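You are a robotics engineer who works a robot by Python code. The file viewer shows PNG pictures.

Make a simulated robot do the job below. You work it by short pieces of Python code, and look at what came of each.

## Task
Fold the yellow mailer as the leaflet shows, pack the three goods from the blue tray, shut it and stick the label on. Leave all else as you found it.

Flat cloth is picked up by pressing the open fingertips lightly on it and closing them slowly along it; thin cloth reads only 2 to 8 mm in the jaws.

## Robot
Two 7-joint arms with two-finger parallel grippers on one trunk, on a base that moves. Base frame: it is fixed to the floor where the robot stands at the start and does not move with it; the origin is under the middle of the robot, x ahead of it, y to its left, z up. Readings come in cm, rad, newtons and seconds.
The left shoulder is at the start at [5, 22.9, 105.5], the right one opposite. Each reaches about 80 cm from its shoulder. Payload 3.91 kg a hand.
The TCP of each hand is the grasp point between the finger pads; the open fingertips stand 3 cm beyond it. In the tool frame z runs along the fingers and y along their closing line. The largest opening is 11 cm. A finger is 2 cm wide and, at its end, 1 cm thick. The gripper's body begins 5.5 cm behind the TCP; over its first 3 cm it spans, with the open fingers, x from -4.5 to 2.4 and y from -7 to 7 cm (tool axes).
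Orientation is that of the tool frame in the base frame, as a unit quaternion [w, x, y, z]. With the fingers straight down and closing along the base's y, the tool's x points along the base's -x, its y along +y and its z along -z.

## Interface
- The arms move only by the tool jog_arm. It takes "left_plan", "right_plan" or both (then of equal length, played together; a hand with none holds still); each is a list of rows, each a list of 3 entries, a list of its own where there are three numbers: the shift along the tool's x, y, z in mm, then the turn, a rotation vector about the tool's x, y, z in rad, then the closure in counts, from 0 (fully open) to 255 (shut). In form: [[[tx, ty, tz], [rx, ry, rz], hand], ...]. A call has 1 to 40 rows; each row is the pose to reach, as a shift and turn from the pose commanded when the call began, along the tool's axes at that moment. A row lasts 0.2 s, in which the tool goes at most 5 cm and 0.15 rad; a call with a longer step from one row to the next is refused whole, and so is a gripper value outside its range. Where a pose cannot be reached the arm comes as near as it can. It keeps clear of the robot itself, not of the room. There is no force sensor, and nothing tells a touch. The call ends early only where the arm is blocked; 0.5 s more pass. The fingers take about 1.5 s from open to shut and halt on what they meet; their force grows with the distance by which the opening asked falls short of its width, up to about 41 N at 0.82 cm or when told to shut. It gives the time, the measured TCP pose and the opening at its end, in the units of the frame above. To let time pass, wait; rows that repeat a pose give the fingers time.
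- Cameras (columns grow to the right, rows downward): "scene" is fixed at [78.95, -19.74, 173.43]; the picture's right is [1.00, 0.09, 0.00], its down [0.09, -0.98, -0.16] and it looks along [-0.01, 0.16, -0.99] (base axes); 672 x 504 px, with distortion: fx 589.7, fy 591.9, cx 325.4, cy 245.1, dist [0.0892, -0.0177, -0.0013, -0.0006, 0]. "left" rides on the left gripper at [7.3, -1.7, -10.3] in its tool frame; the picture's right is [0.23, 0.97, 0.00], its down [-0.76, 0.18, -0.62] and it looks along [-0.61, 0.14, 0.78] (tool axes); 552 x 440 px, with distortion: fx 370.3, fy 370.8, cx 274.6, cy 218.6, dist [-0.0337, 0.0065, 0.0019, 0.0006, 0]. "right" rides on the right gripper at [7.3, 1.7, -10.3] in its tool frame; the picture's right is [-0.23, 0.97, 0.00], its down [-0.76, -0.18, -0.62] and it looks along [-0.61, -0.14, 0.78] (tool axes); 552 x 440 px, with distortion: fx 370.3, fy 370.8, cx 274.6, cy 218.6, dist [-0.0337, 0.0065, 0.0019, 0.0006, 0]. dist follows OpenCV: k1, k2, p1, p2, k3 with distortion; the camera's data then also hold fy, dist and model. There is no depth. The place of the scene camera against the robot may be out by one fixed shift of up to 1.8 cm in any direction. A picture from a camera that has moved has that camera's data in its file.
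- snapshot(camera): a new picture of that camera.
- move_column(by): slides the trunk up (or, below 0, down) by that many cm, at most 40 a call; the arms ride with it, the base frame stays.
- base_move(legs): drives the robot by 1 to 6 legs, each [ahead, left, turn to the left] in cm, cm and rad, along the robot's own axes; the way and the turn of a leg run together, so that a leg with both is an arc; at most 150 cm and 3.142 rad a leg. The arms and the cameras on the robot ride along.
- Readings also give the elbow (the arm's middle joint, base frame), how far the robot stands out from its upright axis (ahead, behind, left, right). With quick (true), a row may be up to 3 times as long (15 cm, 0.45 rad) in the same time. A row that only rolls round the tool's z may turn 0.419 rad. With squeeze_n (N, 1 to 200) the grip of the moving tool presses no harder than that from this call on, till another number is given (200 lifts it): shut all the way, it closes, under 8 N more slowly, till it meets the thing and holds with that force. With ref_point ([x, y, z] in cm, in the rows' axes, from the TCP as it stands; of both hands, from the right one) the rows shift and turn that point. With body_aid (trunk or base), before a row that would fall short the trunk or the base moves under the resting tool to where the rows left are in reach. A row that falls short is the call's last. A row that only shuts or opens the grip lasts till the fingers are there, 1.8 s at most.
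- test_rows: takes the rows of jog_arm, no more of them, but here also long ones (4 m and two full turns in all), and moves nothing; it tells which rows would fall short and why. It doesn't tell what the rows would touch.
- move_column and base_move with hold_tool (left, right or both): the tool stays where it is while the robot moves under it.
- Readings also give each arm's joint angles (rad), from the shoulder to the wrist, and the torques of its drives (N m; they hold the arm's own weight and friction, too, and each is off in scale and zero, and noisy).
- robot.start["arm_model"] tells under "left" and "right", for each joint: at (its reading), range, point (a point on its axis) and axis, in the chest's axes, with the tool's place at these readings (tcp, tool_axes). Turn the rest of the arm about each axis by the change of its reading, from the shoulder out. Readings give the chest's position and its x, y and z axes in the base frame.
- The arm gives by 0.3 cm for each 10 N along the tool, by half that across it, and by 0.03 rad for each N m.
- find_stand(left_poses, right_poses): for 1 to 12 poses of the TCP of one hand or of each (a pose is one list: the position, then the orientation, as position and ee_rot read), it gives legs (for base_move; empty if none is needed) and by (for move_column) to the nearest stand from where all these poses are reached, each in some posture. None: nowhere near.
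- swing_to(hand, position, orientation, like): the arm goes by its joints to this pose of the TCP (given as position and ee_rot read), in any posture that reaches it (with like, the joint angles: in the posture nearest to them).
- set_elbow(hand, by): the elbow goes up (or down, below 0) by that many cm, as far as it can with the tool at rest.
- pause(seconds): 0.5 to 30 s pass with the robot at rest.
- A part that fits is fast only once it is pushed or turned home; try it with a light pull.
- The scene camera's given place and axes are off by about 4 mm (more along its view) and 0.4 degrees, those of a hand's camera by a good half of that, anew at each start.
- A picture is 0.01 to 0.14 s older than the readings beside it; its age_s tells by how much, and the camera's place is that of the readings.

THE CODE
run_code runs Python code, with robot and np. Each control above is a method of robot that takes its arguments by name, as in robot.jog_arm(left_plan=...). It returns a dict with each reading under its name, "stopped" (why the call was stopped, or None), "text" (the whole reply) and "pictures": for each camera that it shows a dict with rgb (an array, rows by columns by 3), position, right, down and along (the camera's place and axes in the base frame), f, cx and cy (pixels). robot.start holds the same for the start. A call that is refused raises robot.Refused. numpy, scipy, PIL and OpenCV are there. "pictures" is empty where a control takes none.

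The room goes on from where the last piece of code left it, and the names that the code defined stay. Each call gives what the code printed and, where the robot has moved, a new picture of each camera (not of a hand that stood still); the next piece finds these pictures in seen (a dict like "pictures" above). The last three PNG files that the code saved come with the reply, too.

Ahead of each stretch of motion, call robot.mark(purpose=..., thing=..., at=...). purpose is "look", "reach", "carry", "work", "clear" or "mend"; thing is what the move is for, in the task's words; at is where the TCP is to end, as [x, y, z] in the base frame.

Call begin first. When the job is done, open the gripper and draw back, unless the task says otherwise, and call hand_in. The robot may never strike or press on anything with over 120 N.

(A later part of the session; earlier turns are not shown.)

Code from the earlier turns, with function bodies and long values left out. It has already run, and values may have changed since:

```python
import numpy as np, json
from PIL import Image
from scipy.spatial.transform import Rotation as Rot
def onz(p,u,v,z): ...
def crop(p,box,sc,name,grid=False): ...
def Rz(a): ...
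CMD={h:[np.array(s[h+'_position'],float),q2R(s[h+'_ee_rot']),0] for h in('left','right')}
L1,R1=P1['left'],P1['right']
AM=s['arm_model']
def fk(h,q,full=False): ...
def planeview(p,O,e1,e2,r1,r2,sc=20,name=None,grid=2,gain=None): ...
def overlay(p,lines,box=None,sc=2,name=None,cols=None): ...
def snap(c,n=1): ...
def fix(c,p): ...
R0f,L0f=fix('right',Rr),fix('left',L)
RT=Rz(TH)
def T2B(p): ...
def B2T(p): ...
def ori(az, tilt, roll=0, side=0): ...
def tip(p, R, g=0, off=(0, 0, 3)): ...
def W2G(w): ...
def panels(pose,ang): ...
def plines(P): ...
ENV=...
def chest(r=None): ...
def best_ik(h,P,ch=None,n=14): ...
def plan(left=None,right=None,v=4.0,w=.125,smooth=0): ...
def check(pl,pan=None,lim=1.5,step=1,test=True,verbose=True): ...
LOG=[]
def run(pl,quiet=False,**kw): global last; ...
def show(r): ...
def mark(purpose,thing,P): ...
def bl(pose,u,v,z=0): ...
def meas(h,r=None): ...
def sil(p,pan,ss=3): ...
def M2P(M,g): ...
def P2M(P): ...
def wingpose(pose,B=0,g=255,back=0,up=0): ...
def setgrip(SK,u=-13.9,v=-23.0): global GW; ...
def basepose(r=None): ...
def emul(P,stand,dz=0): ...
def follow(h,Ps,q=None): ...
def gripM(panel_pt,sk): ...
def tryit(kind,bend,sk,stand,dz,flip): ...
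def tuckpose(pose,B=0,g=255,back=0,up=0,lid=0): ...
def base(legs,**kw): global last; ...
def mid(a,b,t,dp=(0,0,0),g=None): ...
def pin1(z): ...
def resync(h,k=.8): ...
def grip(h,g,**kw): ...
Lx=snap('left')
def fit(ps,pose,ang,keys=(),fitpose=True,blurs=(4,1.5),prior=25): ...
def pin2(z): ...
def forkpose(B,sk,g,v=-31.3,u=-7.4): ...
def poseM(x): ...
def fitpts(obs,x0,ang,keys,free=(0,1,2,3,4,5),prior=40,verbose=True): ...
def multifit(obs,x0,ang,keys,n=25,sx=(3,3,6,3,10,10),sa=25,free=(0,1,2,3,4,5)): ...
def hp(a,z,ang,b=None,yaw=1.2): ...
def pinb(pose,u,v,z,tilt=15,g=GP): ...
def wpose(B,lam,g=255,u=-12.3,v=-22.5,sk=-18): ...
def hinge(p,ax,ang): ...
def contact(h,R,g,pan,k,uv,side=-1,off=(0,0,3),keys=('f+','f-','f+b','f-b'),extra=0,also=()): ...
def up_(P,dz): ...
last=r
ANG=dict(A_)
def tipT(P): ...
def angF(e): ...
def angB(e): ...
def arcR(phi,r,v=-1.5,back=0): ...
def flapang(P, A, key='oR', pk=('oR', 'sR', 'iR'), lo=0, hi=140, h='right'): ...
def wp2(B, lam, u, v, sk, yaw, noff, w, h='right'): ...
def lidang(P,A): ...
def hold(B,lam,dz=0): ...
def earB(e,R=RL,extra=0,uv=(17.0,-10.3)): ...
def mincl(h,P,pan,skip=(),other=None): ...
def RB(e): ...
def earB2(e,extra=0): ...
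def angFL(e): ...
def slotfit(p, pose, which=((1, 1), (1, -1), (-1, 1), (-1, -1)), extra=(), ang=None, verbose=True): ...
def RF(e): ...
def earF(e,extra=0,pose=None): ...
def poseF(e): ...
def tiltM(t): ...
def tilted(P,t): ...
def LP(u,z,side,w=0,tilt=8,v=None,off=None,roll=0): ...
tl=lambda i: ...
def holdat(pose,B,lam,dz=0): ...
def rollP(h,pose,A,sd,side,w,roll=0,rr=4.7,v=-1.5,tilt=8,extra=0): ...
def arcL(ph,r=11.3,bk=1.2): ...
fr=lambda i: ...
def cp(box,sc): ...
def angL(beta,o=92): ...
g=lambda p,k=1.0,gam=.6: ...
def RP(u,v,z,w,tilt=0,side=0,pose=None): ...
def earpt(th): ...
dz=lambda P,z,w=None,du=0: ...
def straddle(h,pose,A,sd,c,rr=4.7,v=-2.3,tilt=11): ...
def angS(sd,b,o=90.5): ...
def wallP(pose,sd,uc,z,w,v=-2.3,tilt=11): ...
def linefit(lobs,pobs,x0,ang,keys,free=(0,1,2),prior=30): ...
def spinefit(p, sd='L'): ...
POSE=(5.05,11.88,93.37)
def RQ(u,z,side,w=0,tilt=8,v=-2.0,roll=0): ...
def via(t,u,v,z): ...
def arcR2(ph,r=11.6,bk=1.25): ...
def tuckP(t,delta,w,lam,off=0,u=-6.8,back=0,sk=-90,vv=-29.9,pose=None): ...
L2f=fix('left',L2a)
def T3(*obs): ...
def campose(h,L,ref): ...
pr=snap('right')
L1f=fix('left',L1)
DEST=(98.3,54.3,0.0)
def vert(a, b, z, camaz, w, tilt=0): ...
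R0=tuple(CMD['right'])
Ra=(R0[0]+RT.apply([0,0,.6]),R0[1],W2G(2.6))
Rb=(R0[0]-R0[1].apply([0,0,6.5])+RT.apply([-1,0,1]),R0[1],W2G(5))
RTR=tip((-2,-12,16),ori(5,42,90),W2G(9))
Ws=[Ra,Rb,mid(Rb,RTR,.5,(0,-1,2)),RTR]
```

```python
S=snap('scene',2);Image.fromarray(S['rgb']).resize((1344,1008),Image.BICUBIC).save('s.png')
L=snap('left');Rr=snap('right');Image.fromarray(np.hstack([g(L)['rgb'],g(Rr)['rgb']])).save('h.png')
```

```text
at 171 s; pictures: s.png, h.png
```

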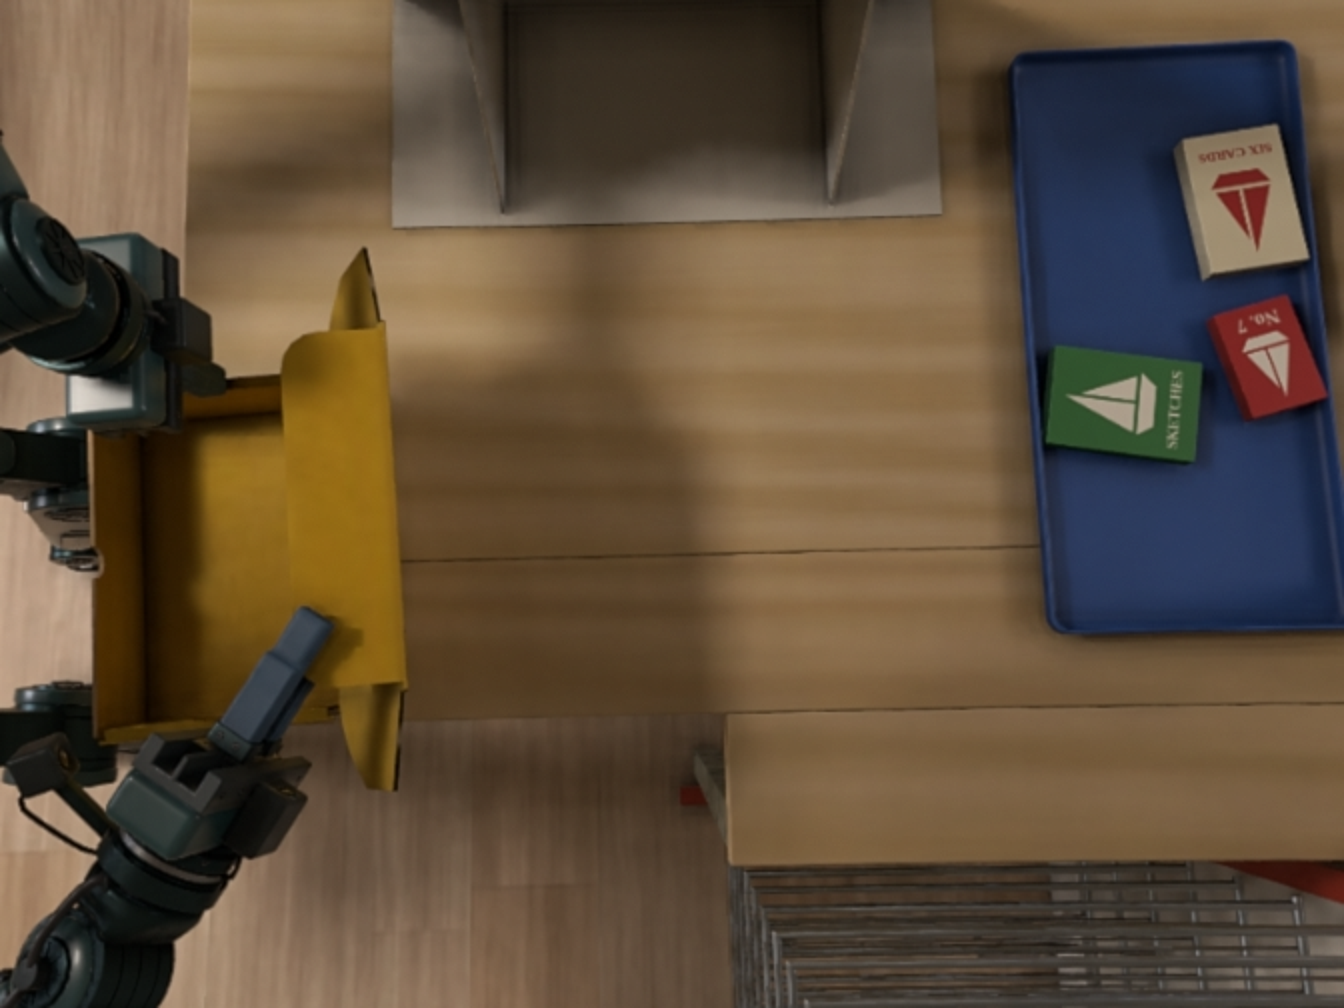

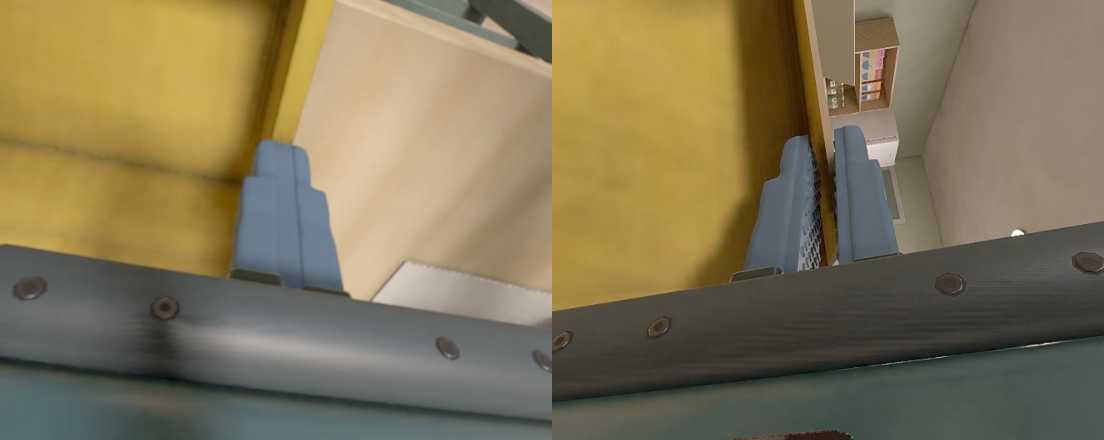

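```python
print(np.array(AM['right']['range']).round(2).tolist());print(np.array(AM['left']['range']).round(2).tolist())
print(tipT(CMD['right']),tipT(Ra),Ra[2],tipT(Rb),Rb[2],tipT(RTR))
print(last['text'])
print(follow('right',[Ra,Rb]))
print(best_ik('right',RTR))
for nm,P in [('green',vert(69.5,21.8,0.4,-9.1,9.5,0)),('green t',tip((69.5,21.8,.4),ori(-99.1,0,90),50))]:
    print(nm,best_ik('right',emul(P,(93,91,-68))))
```

```text
[[-1.15, 2.97], [-0.4, 2.57], [-2.57, 2.57], [0.03, 2.51], [-2.86, 2.86], [-2.01, 2.01], [-3.0, 3.0]]
[[-1.15, 2.97], [-0.4, 2.57], [-2.57, 2.57], [0.03, 2.51], [-2.86, 2.86], [-2.01, 2.01], [-3.0, 3.0]]
[16.5  6.2 19.9] [16.5  6.2 20.5] 195 [11.9  0.8 20.4] 139 [ -2. -12.  16.]
time_s: 170.8
left_position: [45.65, -2.02, 96.01]
left_ee_rot: [0.054, -0.084, 0.995, 0.002]
left_width: 0.01
left_joint angles: [1.885, 0.511, -2.046, 1.854, -1.491, 1.166, -1.801]
left_joint torques: [5.09, -0.65, 2.11, -0.36, 0.09, 0.03, -0.04]
left_elbow: [29.75, 22.41, 125.26]
right_position: [57.84, -20.17, 105.72]
right_ee_rot: [0.206, 0.126, 0.67, 0.702]
right_width: 0.85
right_joint angles: [0.661, 0.73, -0.752, 1.766, -1.018, 0.319, -2.789]
right_joint torques: [13.36, 3.23, 6.43, 3.32, 0.08, -1.39, -0.03]
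right_elbow: [27.75, -57.48, 99.38]
right joints allow a turn about the tool's z of: [6.283, -0.349]
trunk travel left (down, up): [-39.6, 10.7]
robot x, y, heading: [2.04, -17.62, 0.108]
stands out: [57.5, 29.5, 43.3, 50.0]
chest position: [2.22, -17.3, 117.6]
chest axes: [[0.994, 0.109, 0.0012], [-0.109, 0.994, -0.0001], [-0.0012, -0.0001, 1.0]]
[(array([ 0.67,  0.74, -0.76,  1.78, -1.02,  0.31, -2.77]), np.float64(0.02), np.float64(0.0)), (array([ 0.43,  0.89, -0.54,  1.94, -0.9 ,  0.37, -2.87]), np.float64(0.09), np.float64(0.0))]
(None, array([0., 0., 0., 0., 0., 0., 0.]))
green (np.float64(0.6383383718965459), array([ 1.43363655,  0.89744878, -1.65529658,  0.89341088, -1.51676459,
        1.36879163, -1.03263132]))
green t (np.float64(0.6383383718965454), array([ 1.43363655,  0.89744878, -1.65529658,  0.89341088, -1.51676459,
        1.36879163, -1.03263132]))
at 171 s; pictures: none, as the robot has not moved
```

```python
def fkP(h,q,g_=255):
    c,Rc=chest();T,Ra_=fk(h,q);return (c+Rc.apply(T),Rc*Rot.from_matrix(Ra_),g_)
RTR=tip((4,-20,12),ori(-10,15,80),W2G(9.5))
m,qT=best_ik('right',RTR);print(m,qT.round(2))
qb=follow('right',[Ra,Rb])[-1][0]
for t in np.linspace(0,1,6):
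    P=fkP('right',qb+(qT-qb)*t);print(t,tipT(P),RT.inv().apply(P[1].apply([0,0,1])).round(2),RT.inv().apply(P[1].apply([1,0,0])).round(2))
print(follow('right',[Ra,Rb,mid(Rb,RTR,.5),RTR]))
A2={**ANG,'lid':-10,'tuck':58};pan=panels(POSE,A2)
pl=plan(right=[Ra,Rb,RTR],smooth=1);check(pl,pan)
```

```text
0.4472735757144384 [ 1.93  1.25 -1.92  2.07 -1.69  1.37 -0.75]
0.0 [11.8  1.  20.2] [0.55 0.83 0.08] [-0.83  0.55 -0.1 ]
0.2 [ 7.7  5.6 18.8] [ 0.32  0.93 -0.18] [-0.94  0.33  0.04]
0.4 [ 5.1  4.5 15.2] [ 0.2   0.85 -0.49] [-0.92  0.33  0.21]
0.6000000000000001 [ 4.5 -1.3 12. ] [ 0.18  0.61 -0.77] [-0.77  0.57  0.28]
0.8 [  4.6 -10.1  10.8] [ 0.22  0.29 -0.93] [-0.46  0.87  0.16]
1.0 [  4. -20.  12.] [ 0.25 -0.04 -0.97] [ 0.01  1.   -0.04]
[(array([ 0.67,  0.74, -0.76,  1.78, -1.02,  0.31, -2.77]), np.float64(0.02), np.float64(0.0)), (array([ 0.43,  0.89, -0.54,  1.94, -0.9 ,  0.37, -2.87]), np.float64(0.09), np.float64(0.0)), (array([ 2.17,  1.14, -2.54,  2.22,  0.14, -0.39, -2.97]), np.float64(0.76), np.float64(0.172)), (array([ 2.29,  0.82, -2.54,  2.34,  1.12, -1.1 , -2.97]), np.float64(0.14), np.float64(0.42))]
right 0 ['f+/lid 1.4', 'f-/lid -0.1', 'f-b/lid 1.0', 'f+/tuck -0.4', 'f-/tuck 1.2', 'f+b/tuck 0.2', 'f-b/wR 1.4', 'body/wR 0.3']
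right 1 ['f-/lid 1.1', 'f+/tuck 0.0']
right 7 ik err 0.019 [ 2.22  1.23 -2.54  2.19 -0.03 -0.18 -2.97]
right 8 ik err 0.1 [ 2.19  1.19 -2.54  2.2   0.04 -0.27 -2.97]
right 9 ik err 0.173 [ 2.17  1.14 -2.54  2.23  0.14 -0.39 -2.97]
right 10 ik err 0.233 [ 2.18  1.07 -2.54  2.27  0.29 -0.56 -2.97]
right 11 ik err 0.279 [ 2.22  0.99 -2.54  2.32  0.47 -0.71 -2.97]
right 12 ik err 0.313 [ 2.25  0.94 -2.54  2.34  0.64 -0.82 -2.97]
right 13 ik err 0.342 [ 2.28  0.89 -2.54  2.36  0.78 -0.91 -2.97]
right 14 ik err 0.369 [ 2.29  0.86 -2.54  2.36  0.9  -0.98 -2.97]
right 15 ik err 0.395 [ 2.29  0.84 -2.54  2.35  1.02 -1.04 -2.97]
right 16 ik err 0.42 [ 2.29  0.82 -2.54  2.34  1.12 -1.1  -2.97]
right rows 17 min joint margin 0.03 end q [ 2.29  0.82 -2.54  2.34  1.12 -1.1  -2.97]
every row is in reach
at 171 s; pictures: scene
```

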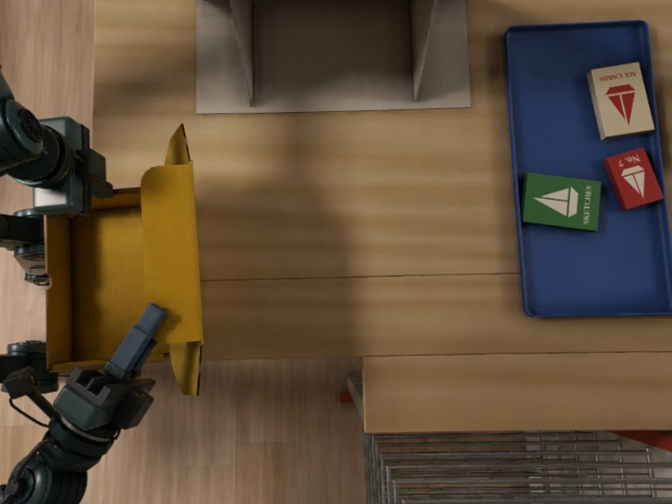

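```python
Rb=(Ra[0]-Ra[1].apply([0,0,7.5]),Ra[1],W2G(4.5));print(tipT(Rb))
res=[]
for p in [(10,-7,15),(12,-9,14),(8,-9,12),(10,-6,12)]:
  for az,tl_ in [(55,50),(60,40),(45,45),(70,50)]:
    for rl in (70,90,110):
        V=tip(p,ori(az,tl_,rl),W2G(6))
        o=follow('right',[Ra,Rb,V,RTR]);res.append((max(x[2] for x in o),max(x[1] for x in o),p,az,tl_,rl,o[2][0],o[3][0]))
res.sort(key=lambda x:(x[0]>.005,x[1]))
for r_ in res[:8]:print(r_)
```

```text
[12.4  0.  19.9]
(np.float64(0.002), np.float64(0.12), (10, -7, 15), 60, 40, 70, array([ 1.13,  1.1 , -1.  ,  1.88, -1.48,  1.13, -2.28]), array([ 1.21,  1.23, -1.08,  2.07, -1.83,  1.6 , -0.79]))
(np.float64(0.002), np.float64(0.12), (12, -9, 14), 60, 40, 70, array([ 1.1 ,  1.08, -0.98,  1.78, -1.45,  1.14, -2.38]), array([ 1.19,  1.23, -1.07,  2.07, -1.83,  1.61, -0.79]))
(np.float64(0.002), np.float64(0.12), (8, -9, 12), 60, 40, 70, array([ 0.98,  1.19, -0.95,  1.94, -1.47,  1.06, -2.34]), array([ 1.13,  1.22, -1.  ,  2.07, -1.84,  1.63, -0.8 ]))
(np.float64(0.002), np.float64(0.12), (10, -6, 12), 60, 40, 70, array([ 1.08,  1.08, -1.04,  1.89, -1.53,  1.06, -2.27]), array([ 1.2 ,  1.23, -1.08,  2.07, -1.83,  1.6 , -0.79]))
(np.float64(0.0), np.float64(0.13), (10, -7, 15), 70, 50, 70, array([ 0.95,  1.09, -0.84,  1.79, -1.26,  1.09, -2.65]), array([ 1.12,  1.22, -0.98,  2.07, -1.84,  1.64, -0.8 ]))
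(np.float64(0.0), np.float64(0.13), (10, -7, 15), 70, 50, 90, array([ 1.  ,  1.11, -0.92,  1.79, -1.22,  1.06, -2.32]), array([ 1.2 ,  1.23, -1.08,  2.07, -1.83,  1.6 , -0.79]))
(np.float64(0.0), np.float64(0.13), (12, -9, 14), 60, 40, 90, array([ 1.16,  1.1 , -1.06,  1.78, -1.42,  1.11, -2.04]), array([ 1.28,  1.24, -1.17,  2.07, -1.81,  1.58, -0.78]))
(np.float64(0.0), np.float64(0.13), (12, -9, 14), 70, 50, 110, array([ 1.05,  1.1 , -0.99,  1.67, -1.16,  1.07, -2.08]), array([ 1.27,  1.24, -1.16,  2.07, -1.81,  1.58, -0.79]))
at 171 s; pictures: none, as the robot has not moved
```

```python
def join(**segs):
    # per hand: a list of rows; pads the shorter with its last pose
    n=max(len(v) for v in segs.values());return {h:list(v)+[v[-1]]*(n-len(v)) for h,v in segs.items()}
V=tip((10,-7,15),ori(55,42,85),W2G(6))
pr=plan(right=[(*Ra,.6),(*Rb,2.6),V,RTR],smooth=1)['right']
L1=wallP(POSE,'L',11.55,7.5,0,-.5,6);L2=wallP(POSE,'L',11.6,7.7,3.2,-.4,4);L3=wallP(POSE,'L',11.6,2.7,3.2,-.3,2)
plf=[tuple(CMD['left'])]*6+plan(left=[(*L1,1.2),(*L2,.1),(*L3,1.2)])['left']
pl=join(left=plf,right=pr);print(len(pr),len(plf))
check(pl,pan,lim=1.0)
```

```text
21 14
left 0 ['f+/eFL 0.7', 'f-/eFL 0.7', 'f+/eBL 0.5', 'f-/eBL 0.5', 'f+/oL -0.3', 'f-/oL 0.3', 'f+/sL -0.3', 'f-/sL -0.3', 'f+/iL 0.1', 'f-/iL -0.1']
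left 1 ['f+/eFL 0.7', 'f-/eFL 0.7', 'f+/eBL 0.5', 'f-/eBL 0.5', 'f+/oL -0.3', 'f-/oL 0.3', 'f+/sL -0.3', 'f-/sL -0.3', 'f+/iL 0.1', 'f-/iL -0.1']
left 2 ['f+/eFL 0.7', 'f-/eFL 0.7', 'f+/eBL 0.5', 'f-/eBL 0.5', 'f+/oL -0.3', 'f-/oL 0.3', 'f+/sL -0.3', 'f-/sL -0.3', 'f+/iL 0.1', 'f-/iL -0.1']
left 3 ['f+/eFL 0.7', 'f-/eFL 0.7', 'f+/eBL 0.5', 'f-/eBL 0.5', 'f+/oL -0.3', 'f-/oL 0.3', 'f+/sL -0.3', 'f-/sL -0.3', 'f+/iL 0.1', 'f-/iL -0.1']
left 4 ['f+/eFL 0.7', 'f-/eFL 0.7', 'f+/eBL 0.5', 'f-/eBL 0.5', 'f+/oL -0.3', 'f-/oL 0.3', 'f+/sL -0.3', 'f-/sL -0.3', 'f+/iL 0.1', 'f-/iL -0.1']
left 5 ['f+/eFL 0.7', 'f-/eFL 0.7', 'f+/eBL 0.5', 'f-/eBL 0.5', 'f+/oL -0.3', 'f-/oL 0.3', 'f+/sL -0.3', 'f-/sL -0.3', 'f+/iL 0.1', 'f-/iL -0.1']
left 6 ['f+/oL 0.6', 'f-/oL 0.7', 'f+/sL 0.8', 'f-/sL 0.8', 'f+/iL 0.6', 'f-/iL 0.6']
left rows 21 min joint margin 0.49 end q [ 1.8   0.48 -2.07  1.78 -1.48  1.14 -1.85]
right 0 ['f-/lid -0.2', 'f-b/lid 0.8', 'f+/tuck -0.4', 'f+b/tuck 0.1', 'body/wR 0.1']
right 1 ['f-/lid 0.3', 'f+/tuck -0.3']
right 2 ['f+/tuck 0.6']
right rows 21 min joint margin 0.11 end q [ 1.3   1.25 -1.19  2.07 -1.81  1.57 -0.78]
every row is in reach
at 171 s; pictures: scene
```

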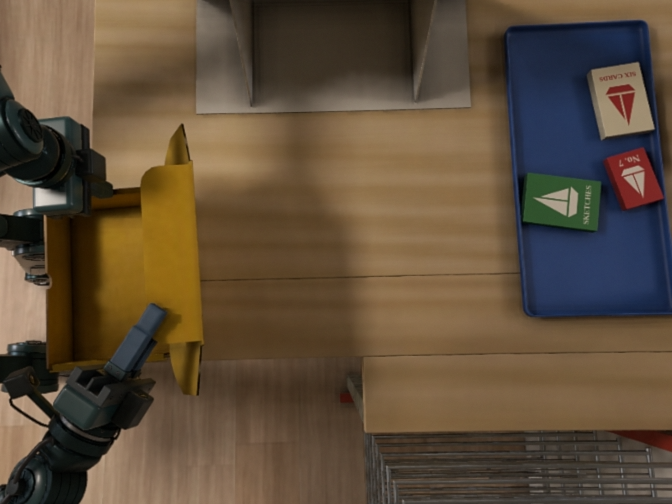

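```python
mark('reach','yellow mailer (left wall), right hand lets go of the flap',L3)
r=run(pl)
S=snap('scene',2);L=snap('left');Rr=snap('right')
overlay(g(S,1,.8),plines(pan),(0,90,280,440),3,'s.png')
overlay(g(L),plines(pan),None,2,'l.png')
```

```text
t 175.3 stopped None chest [2.37, -17.21, 117.42]
left tipT [ 4.67 23.5   2.5 ] errT [-0.01  0.02 -0.2 ] 0.006 w 3.18 q [ 1.81  0.48 -2.08  1.79 -1.48  1.13 -1.84] tau [9.46, -0.01, 7.35, -0.84, 0.05, 0.07, -0.04]
right tipT [  4.   -20.03  11.79] errT [ 0.   -0.03 -0.21] 0.002 w 9.48 q [ 1.1   1.21 -0.96  2.06 -1.85  1.64 -0.8 ] tau [10.29, 2.03, 5.75, 0.78, -0.18, -0.11, 0.09]
at 175 s; pictures: scene, right, left, s.png, l.png
```

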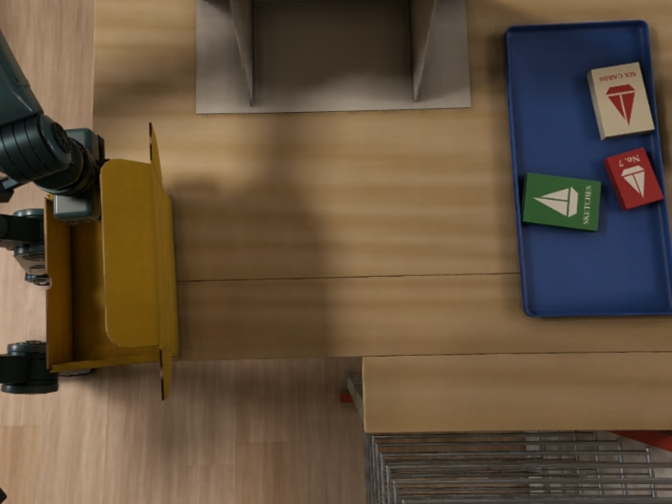

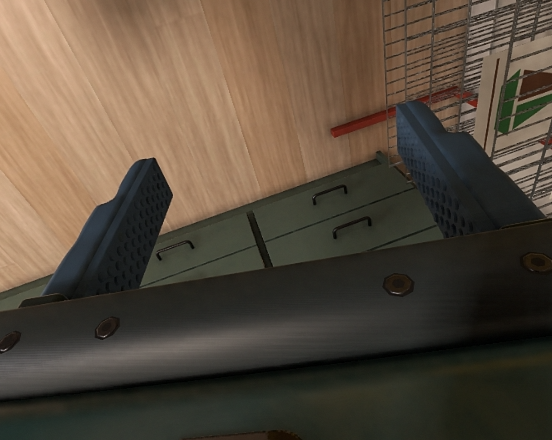

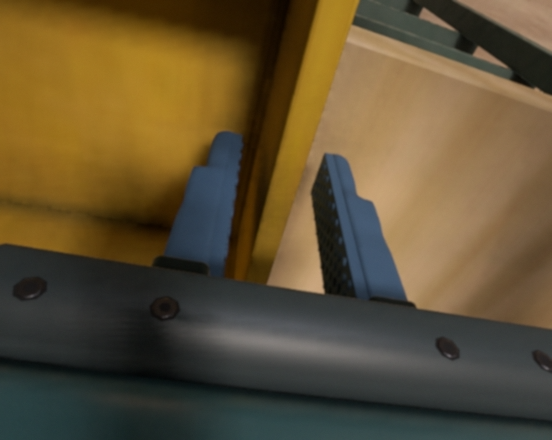

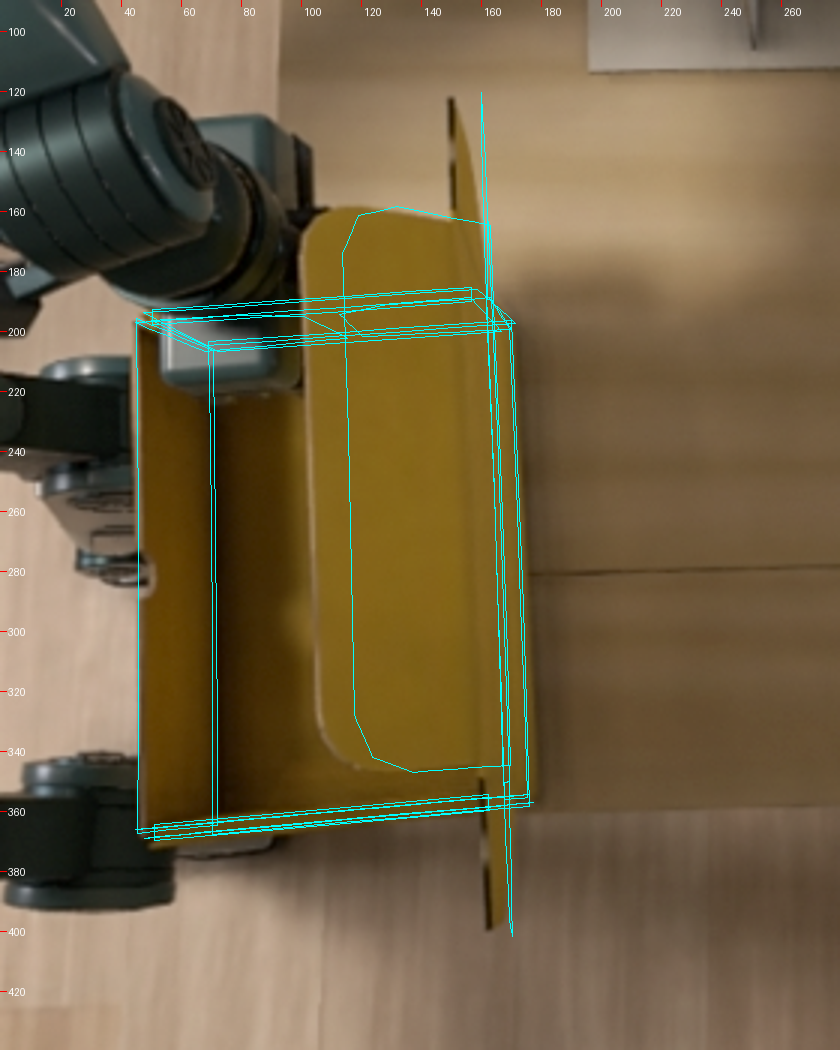

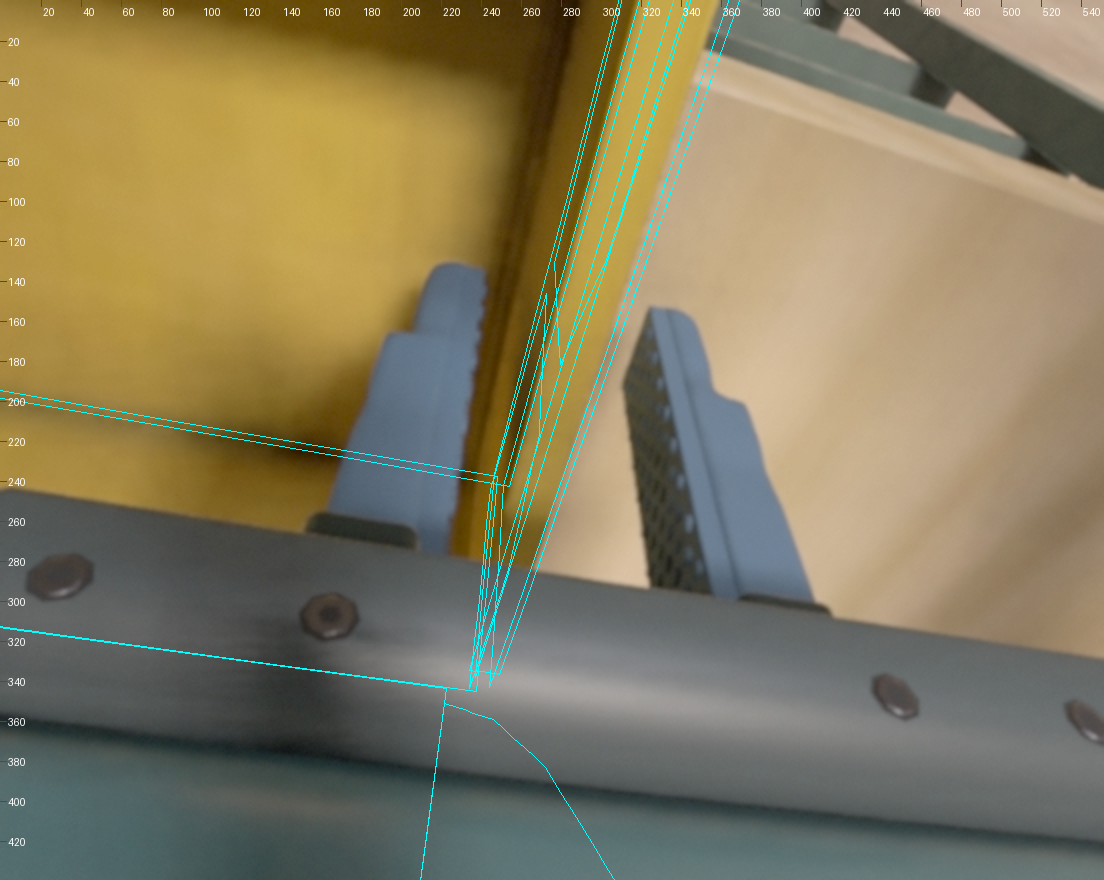

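```python
c_=cp((0,90,280,440),3)
obs=[(S,'tuck',(-10.3,-28.5),c_(478,766)),(S,'tuck',(10.3,-28.5),c_(452,222)),(S,'wL',(16.55,-26),c_(450,98)),(S,'wR',(-16.55,-26),c_(488,930)),(S,'F',(-11.55,14),c_(143,835))]
lobs=[(S,'tuck',(-8,-34.55,0),(8,-34.55,0),[c_(303,300),c_(310,500),c_(318,700)]),(S,'F',(-11,14,0),(11,14,0),[c_(136,350),c_(141,800)]),
 (L,'sL',(18.55,-7,-.2),(18.55,7,-.2),[(358,0),(268,283)]),(S,'B',(-11,-7.4,-.2),(11,-7.4,-.2),[c_(538,780),c_(518,330)])]
x,a=linefit(lobs,[(p,k,(*uv,0),px) for p,k,uv,px in obs],POSE,{**ANG,'lid':-6,'tuck':65},['lid','tuck'])
pan=panels(tuple(x[:3]),a);overlay(g(S,1,.8),plines(pan),(0,90,280,440),3,'s.png');overlay(g(L),plines(pan),None,2,'l.png')
```

```text
[ 5.19 11.75 94.29  0.    0.    0.  ] {'lid': -4.5, 'tuck': 52.5} res [-0.1  0.2 -0.1 -0.   0.9  1.3 -0.8 -0.2 -1.6  0.3  0.4 -0.2  0.9 -0.8
 -1.9  0.9  2.9  0.6  1.2  0.1 -0.4]
at 175 s; pictures: s.png, l.png
```

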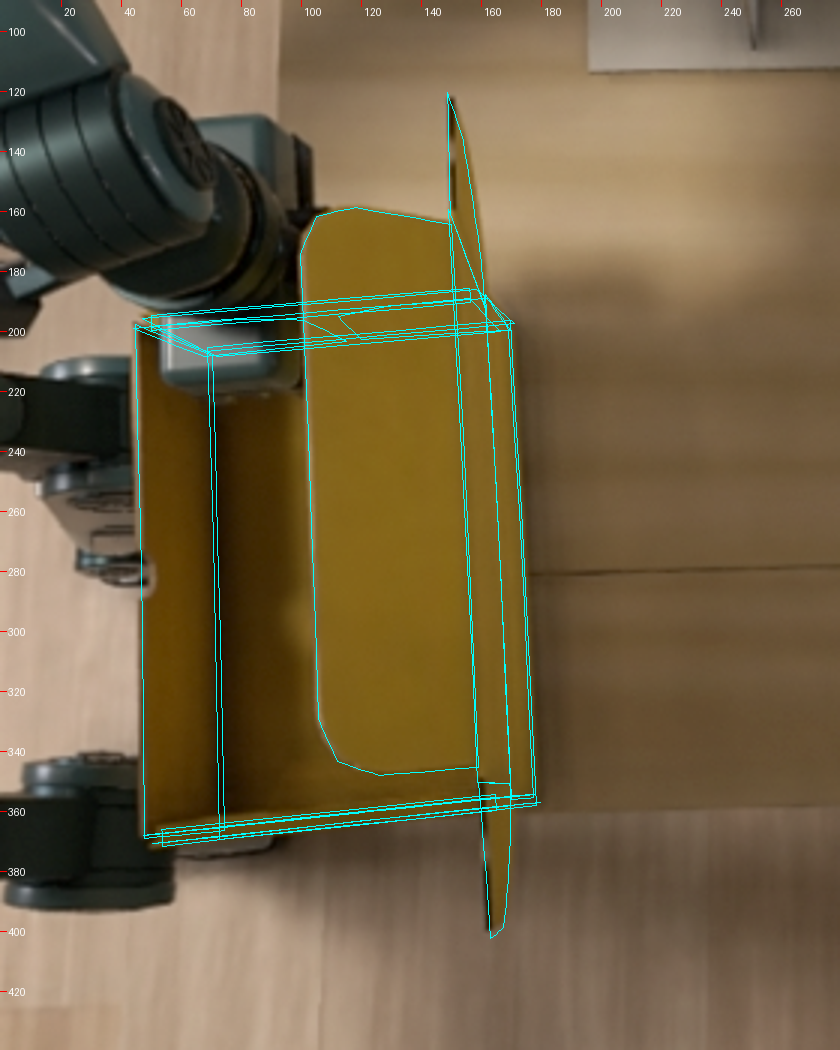

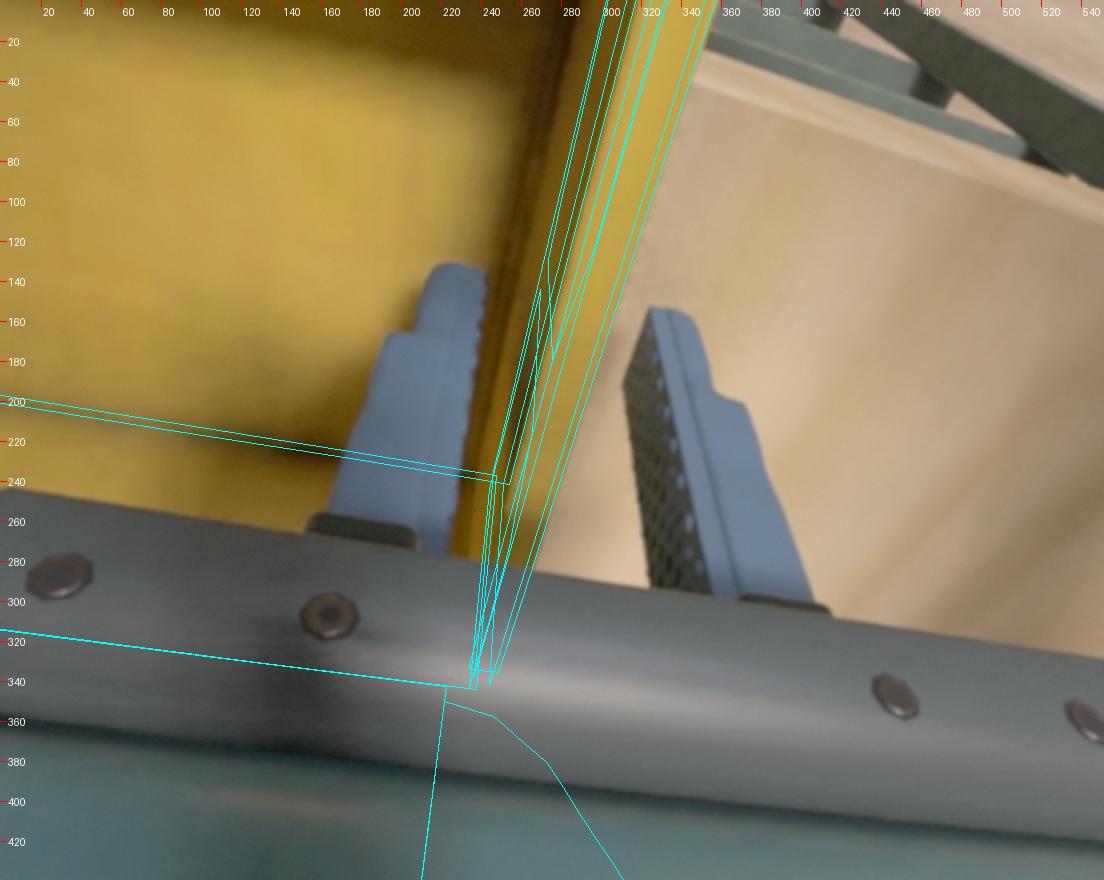

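```python
POSE=tuple(x[:3].round(2));ANG.update(lid=-4.5,tuck=52.5)
L4=wallP(POSE,'L',11.6,2.7,0,-.1,2)
L5=(L4[0]+RT.apply([0,0,3.5]),L4[1],255);L6=(L4[0]+RT.apply([-9,0,9]),L4[1],255)
mark('carry','yellow mailer',L6)
r=run({'left':[(L4[0],L4[1],W2G(1.6)),L4]},squeeze_n=20,quiet=True)
r=grip('left',255);show(r)
if 0.6<r['left_width']<1.2:
    m=meas('left');M0=panels(POSE,ANG)['base'][0];GRIPM=np.linalg.inv(P2M(m))@M0
    r=run(plan(left=[(*L5,1.3),(*L6,2.5)],smooth=1))
    S=snap('scene',2);L=snap('left');pan=panels(P2M(meas('left'))@GRIPM,ANG)
    overlay(g(S,1,.8),plines(pan),(0,90,280,440),3,'s.png');overlay(g(L),plines(pan),None,2,'l.png')
```

```text
t 177.1 stopped None chest [2.36, -17.2, 117.42]
left tipT [ 4.39 23.41  2.57] errT [-0.03  0.08 -0.13] 0.002 w 0.89 q [ 1.81  0.48 -2.08  1.79 -1.48  1.13 -1.83] tau [9.69, 0.07, 7.42, -1.3, 0.02, 0.02, 0.02]
right tipT [  4.02 -19.99  11.8 ] errT [ 0.02  0.01 -0.2 ] 0.002 w 9.48 q [ 1.1   1.21 -0.96  2.06 -1.85  1.64 -0.8 ] tau [10.15, 2.35, 5.52, 1.31, -0.21, -0.23, 0.04]
t 179.0 stopped None chest [2.38, -17.21, 117.45]
left tipT [-4.65 23.25 11.64] errT [-0.07 -0.08 -0.06] 0.006 w 0.89 q [ 2.04  0.59 -1.98  2.16 -1.35  1.26 -1.61] tau [8.38, -0.04, 7.43, -2.21, 0.08, 0.02, -0.07]
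right tipT [  4.02 -19.99  11.78] errT [ 0.03  0.01 -0.22] 0.003 w 9.48 q [ 1.1   1.21 -0.96  2.06 -1.85  1.64 -0.8 ] tau [10.17, 2.44, 5.68, 1.0, -0.19, -0.25, 0.09]
at 179 s; pictures: scene, left, s.png, l.png
```

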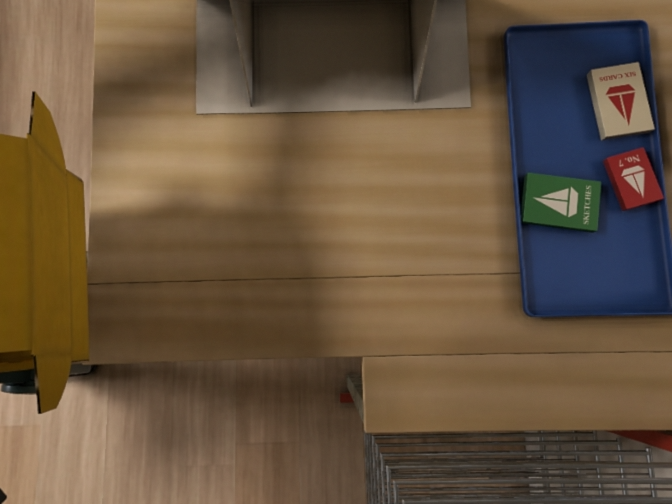

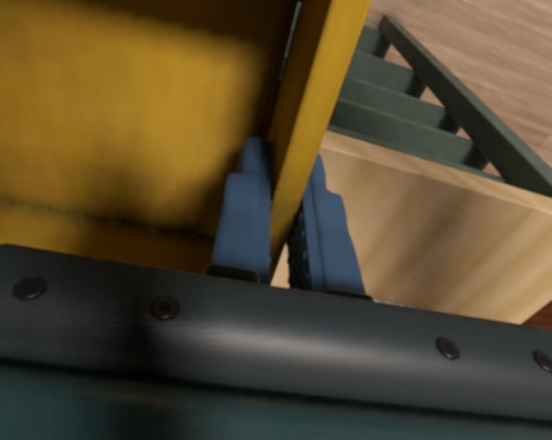

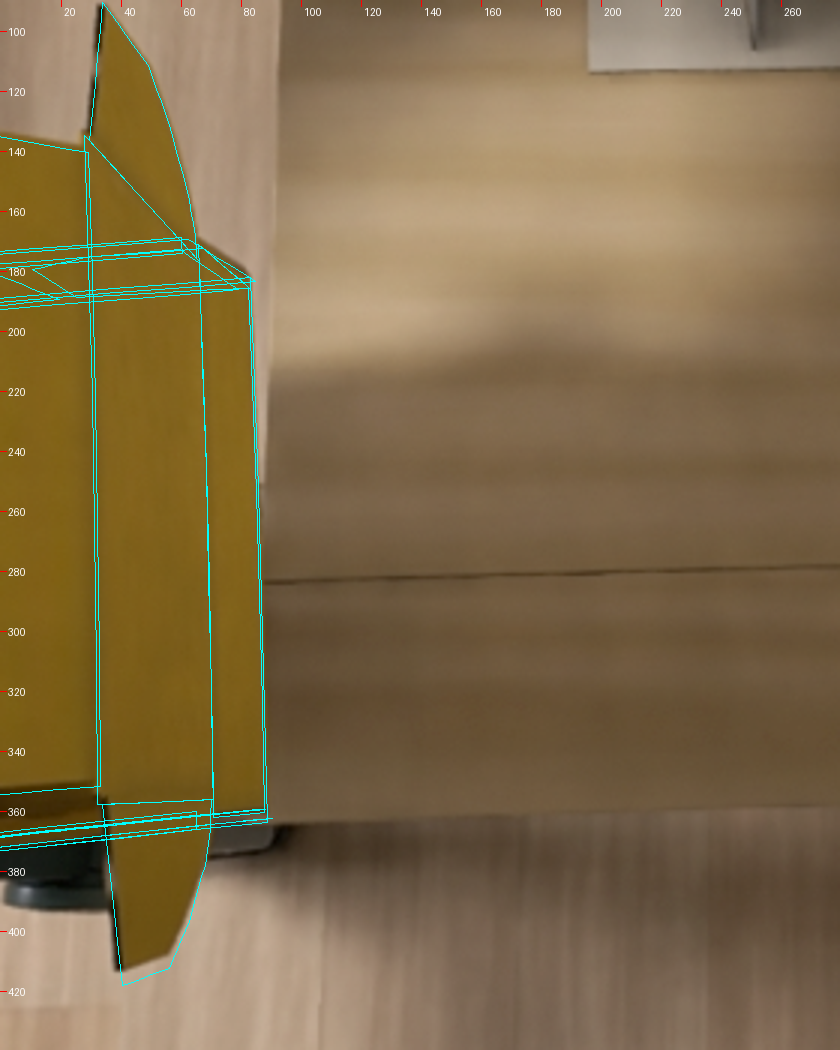

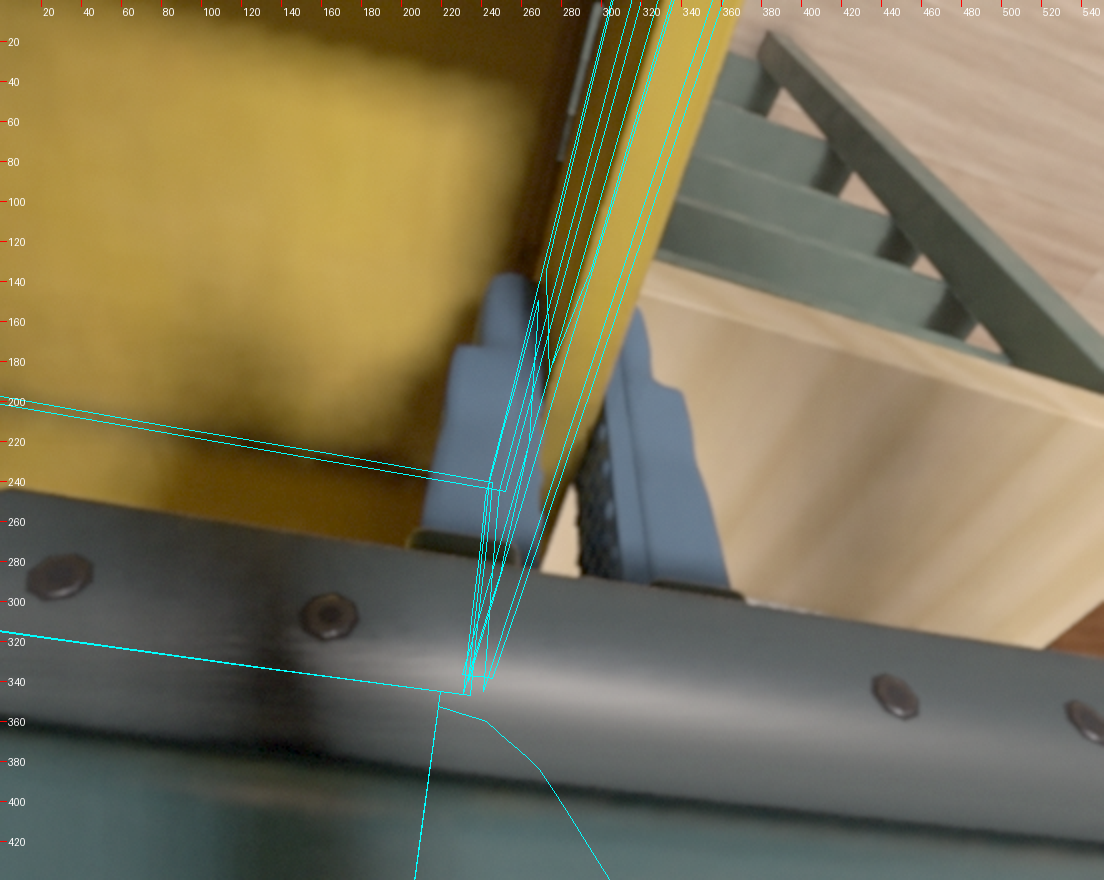

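```python
def standT(r=None):
    x_,y_,t_=(r or last)['robot x, y, heading'];p=B2T([x_,y_,86.3]);return (round(p[0],1),round(p[1],1),round(np.degrees(t_)-6.15,1))
def at_stand(P,st):
    # where a pose that rides on the robot ends up at the stand st
    b0,R0_=basepose();b1=T2B((st[0],st[1],0))*[1,1,0];D=RT*Rz(st[2])*R0_.inv();return (b1+D.apply(P[0]-b0),D*P[1],P[2])
print(standT(),last['stands out'])
mark('carry','yellow mailer',at_stand(CMD['left'],(-32,92,0)))
r=base([[0,55,0],[8.4,24.6,0]]);print(standT(),r['stands out'])
L=snap('left');Rr=snap('right');Image.fromarray(np.hstack([g(L)['rgb'],g(Rr)['rgb']])).save('h.png')
e1=RT.apply([1,0,0]);e2=RT.apply([0,1,0])
planeview(g(L),T2B((0,0,-86.3)),e1,e2,(-40,200),(40,220),4,'fl.png',20)
```

```text
(np.float64(-40.4), np.float64(12.4), np.float64(0.0)) [49.8, 29.5, 45.4, 58.2]
t 186.7 stopped None chest [1.75, 62.82, 117.57]
left tipT [  3.29 103.28  11.65] errT [0. 0. 0.] 0.0 w 0.89 q [ 2.03  0.6  -1.98  2.16 -1.35  1.25 -1.61] tau [8.38, -0.64, 7.14, -1.89, 0.04, 0.04, 0.01]
right tipT [12.22 60.12 11.74] errT [0. 0. 0.] 0.0 w 9.48 q [ 1.1   1.21 -0.96  2.06 -1.85  1.64 -0.8 ] tau [9.56, 2.61, 5.53, 0.99, -0.18, -0.3, 0.07]
base [1.94, 62.82, 0.115] [-31.8  92.4   0. ]
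(np.float64(-31.8), np.float64(92.4), np.float64(0.4)) [49.8, 29.5, 45.5, 58.3]
at 187 s; pictures: scene, right, left, h.png, fl.png
```

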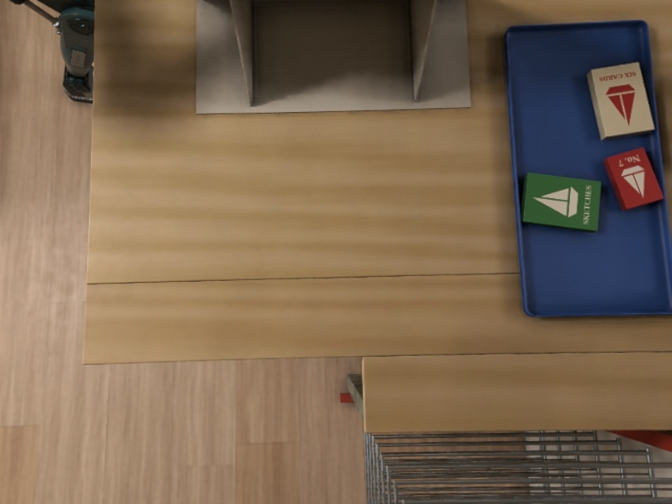

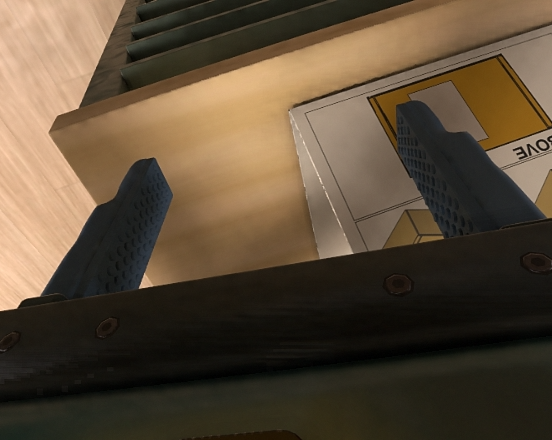

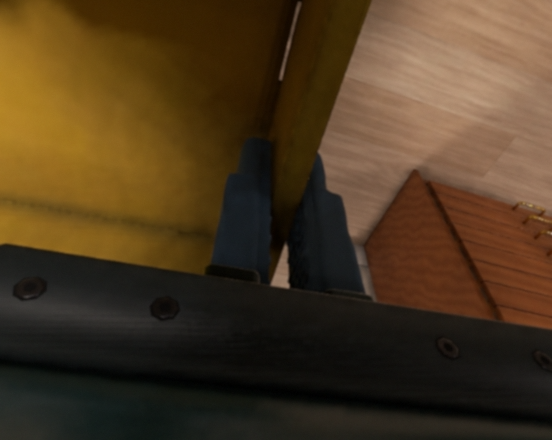

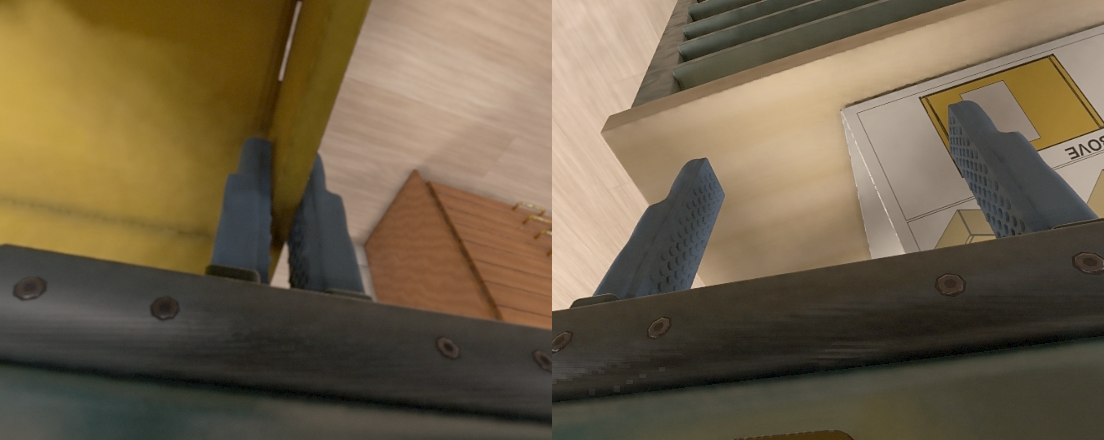

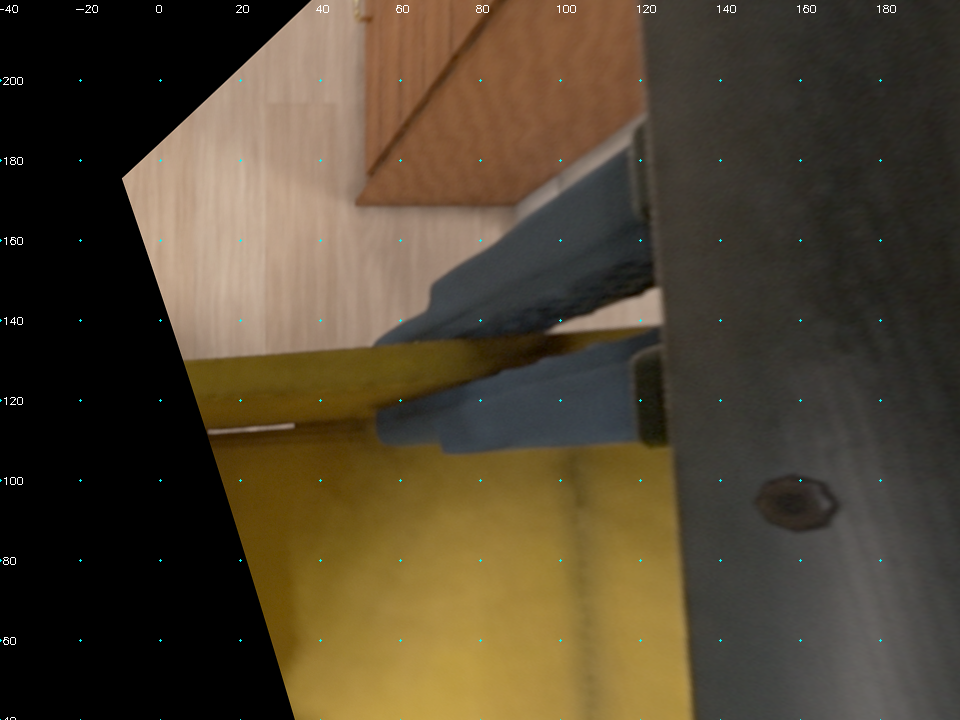

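```python
crop(g(L),(300,130,460,320),5,'z.png',10)
def armpts(h,r=None,q=None):
    r=r or last;c,Rc=chest(r);T,Ra_,pts,axs=fk(h,np.array(r[h+'_joint angles']) if q is None else q,True);K=np.vstack([pts[[1,3,5]],T,T+3*Ra_[:,2]]);K=c+Rc.apply(K)
    return np.vstack([np.linspace(K[i],K[i+1],8) for i in range(len(K)-1)])
def legs_to(st,legs,n=12):
    o=[];x_,y_,t_=st;t_=np.radians(t_)
    for A,Lf,Tn in legs:
        for i in range(n):
            tm=t_+Tn/n/2;x_+=(A*np.cos(tm)-Lf*np.sin(tm))/n;y_+=(A*np.sin(tm)+Lf*np.cos(tm))/n;t_+=Tn/n;o.append((x_,y_,np.degrees(t_)))
    return o
def arcleg(s0,s1):
    Tn=np.radians(s1[2]-s0[2]);d=Rz(-(s0[2]+s1[2])/2).apply([s1[0]-s0[0],s1[1]-s0[1],0])[:2];k=(Tn/2)/np.sin(Tn/2) if abs(Tn)>1e-4 else 1
    return [round(float(d[0]*k),1),round(float(d[1]*k),1),round(float(Tn),3)]
print(B2T(last['right_elbow']).round(1),B2T(last['left_elbow']).round(1))
s0=standT();W=[s0,(5,109,0),(68,110,0),(93,91,-68)];legs=[arcleg(W[i],W[i+1]) for i in range(3)];print(legs)
from scipy.spatial import cKDTree
Et=cKDTree(ENV['easel']);X=np.vstack([armpts('right'),armpts('left')])
for st in legs_to(s0,legs,6):
    Y=np.array([at_stand((p,Rot.identity(),0),st)[0] for p in X]);d,_=Et.query(Y);i=d.argmin();print(np.round(st),round(d[i],1),B2T(Y[i]).round(0),'max b',B2T(Y)[:,1].max().round(0))
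```

```text
[-15.   41.5  26.4] [ -3.  131.7  42.4]
[[36.9, 16.5, -0.007], [63.0, 1.0, 0.0], [33.3, -1.9, -1.187]]
[-26.  95.   0.] 11.4 [18. 63. 12.] max b 134.0
[-20.  98.   0.] 13.7 [25. 65. 12.] max b 137.0
[-13. 101.   0.] 15.3 [ 6. 52. 28.] max b 140.0
[ -7. 104.   0.] 12.9 [ 9. 52. 27.] max b 142.0
[ -1. 106.   0.] 12.8 [15. 55. 27.] max b 145.0
[  5. 109.  -0.] 15.0 [21. 58. 27.] max b 148.0
[ 16. 109.  -0.] 15.0 [32. 58. 27.] max b 148.0
[ 26. 109.  -0.] 14.9 [42. 58. 27.] max b 148.0
[ 37. 110.  -0.] 14.9 [53. 58. 27.] max b 148.0
[ 47. 110.  -0.] 15.9 [63. 58. 27.] max b 148.0
[ 58. 110.  -0.] 21.9 [74. 59. 27.] max b 149.0
[ 68. 110.  -0.] 30.4 [84. 59. 27.] max b 149.0
[ 74. 109. -11.] 24.8 [80. 56. 27.] max b 141.0
[ 79. 107. -23.] 19.3 [74. 54. 27.] max b 132.0
[ 83. 104. -34.] 14.3 [68. 53. 27.] max b 121.0
[ 88. 101. -45.] 11.1 [63. 53. 27.] max b 113.0
[ 91.  96. -57.] 11.2 [61. 53. 28.] max b 105.0
[ 93.  91. -68.] 11.0 [63. 51. 29.] max b 95.0
at 187 s; pictures: z.png
```

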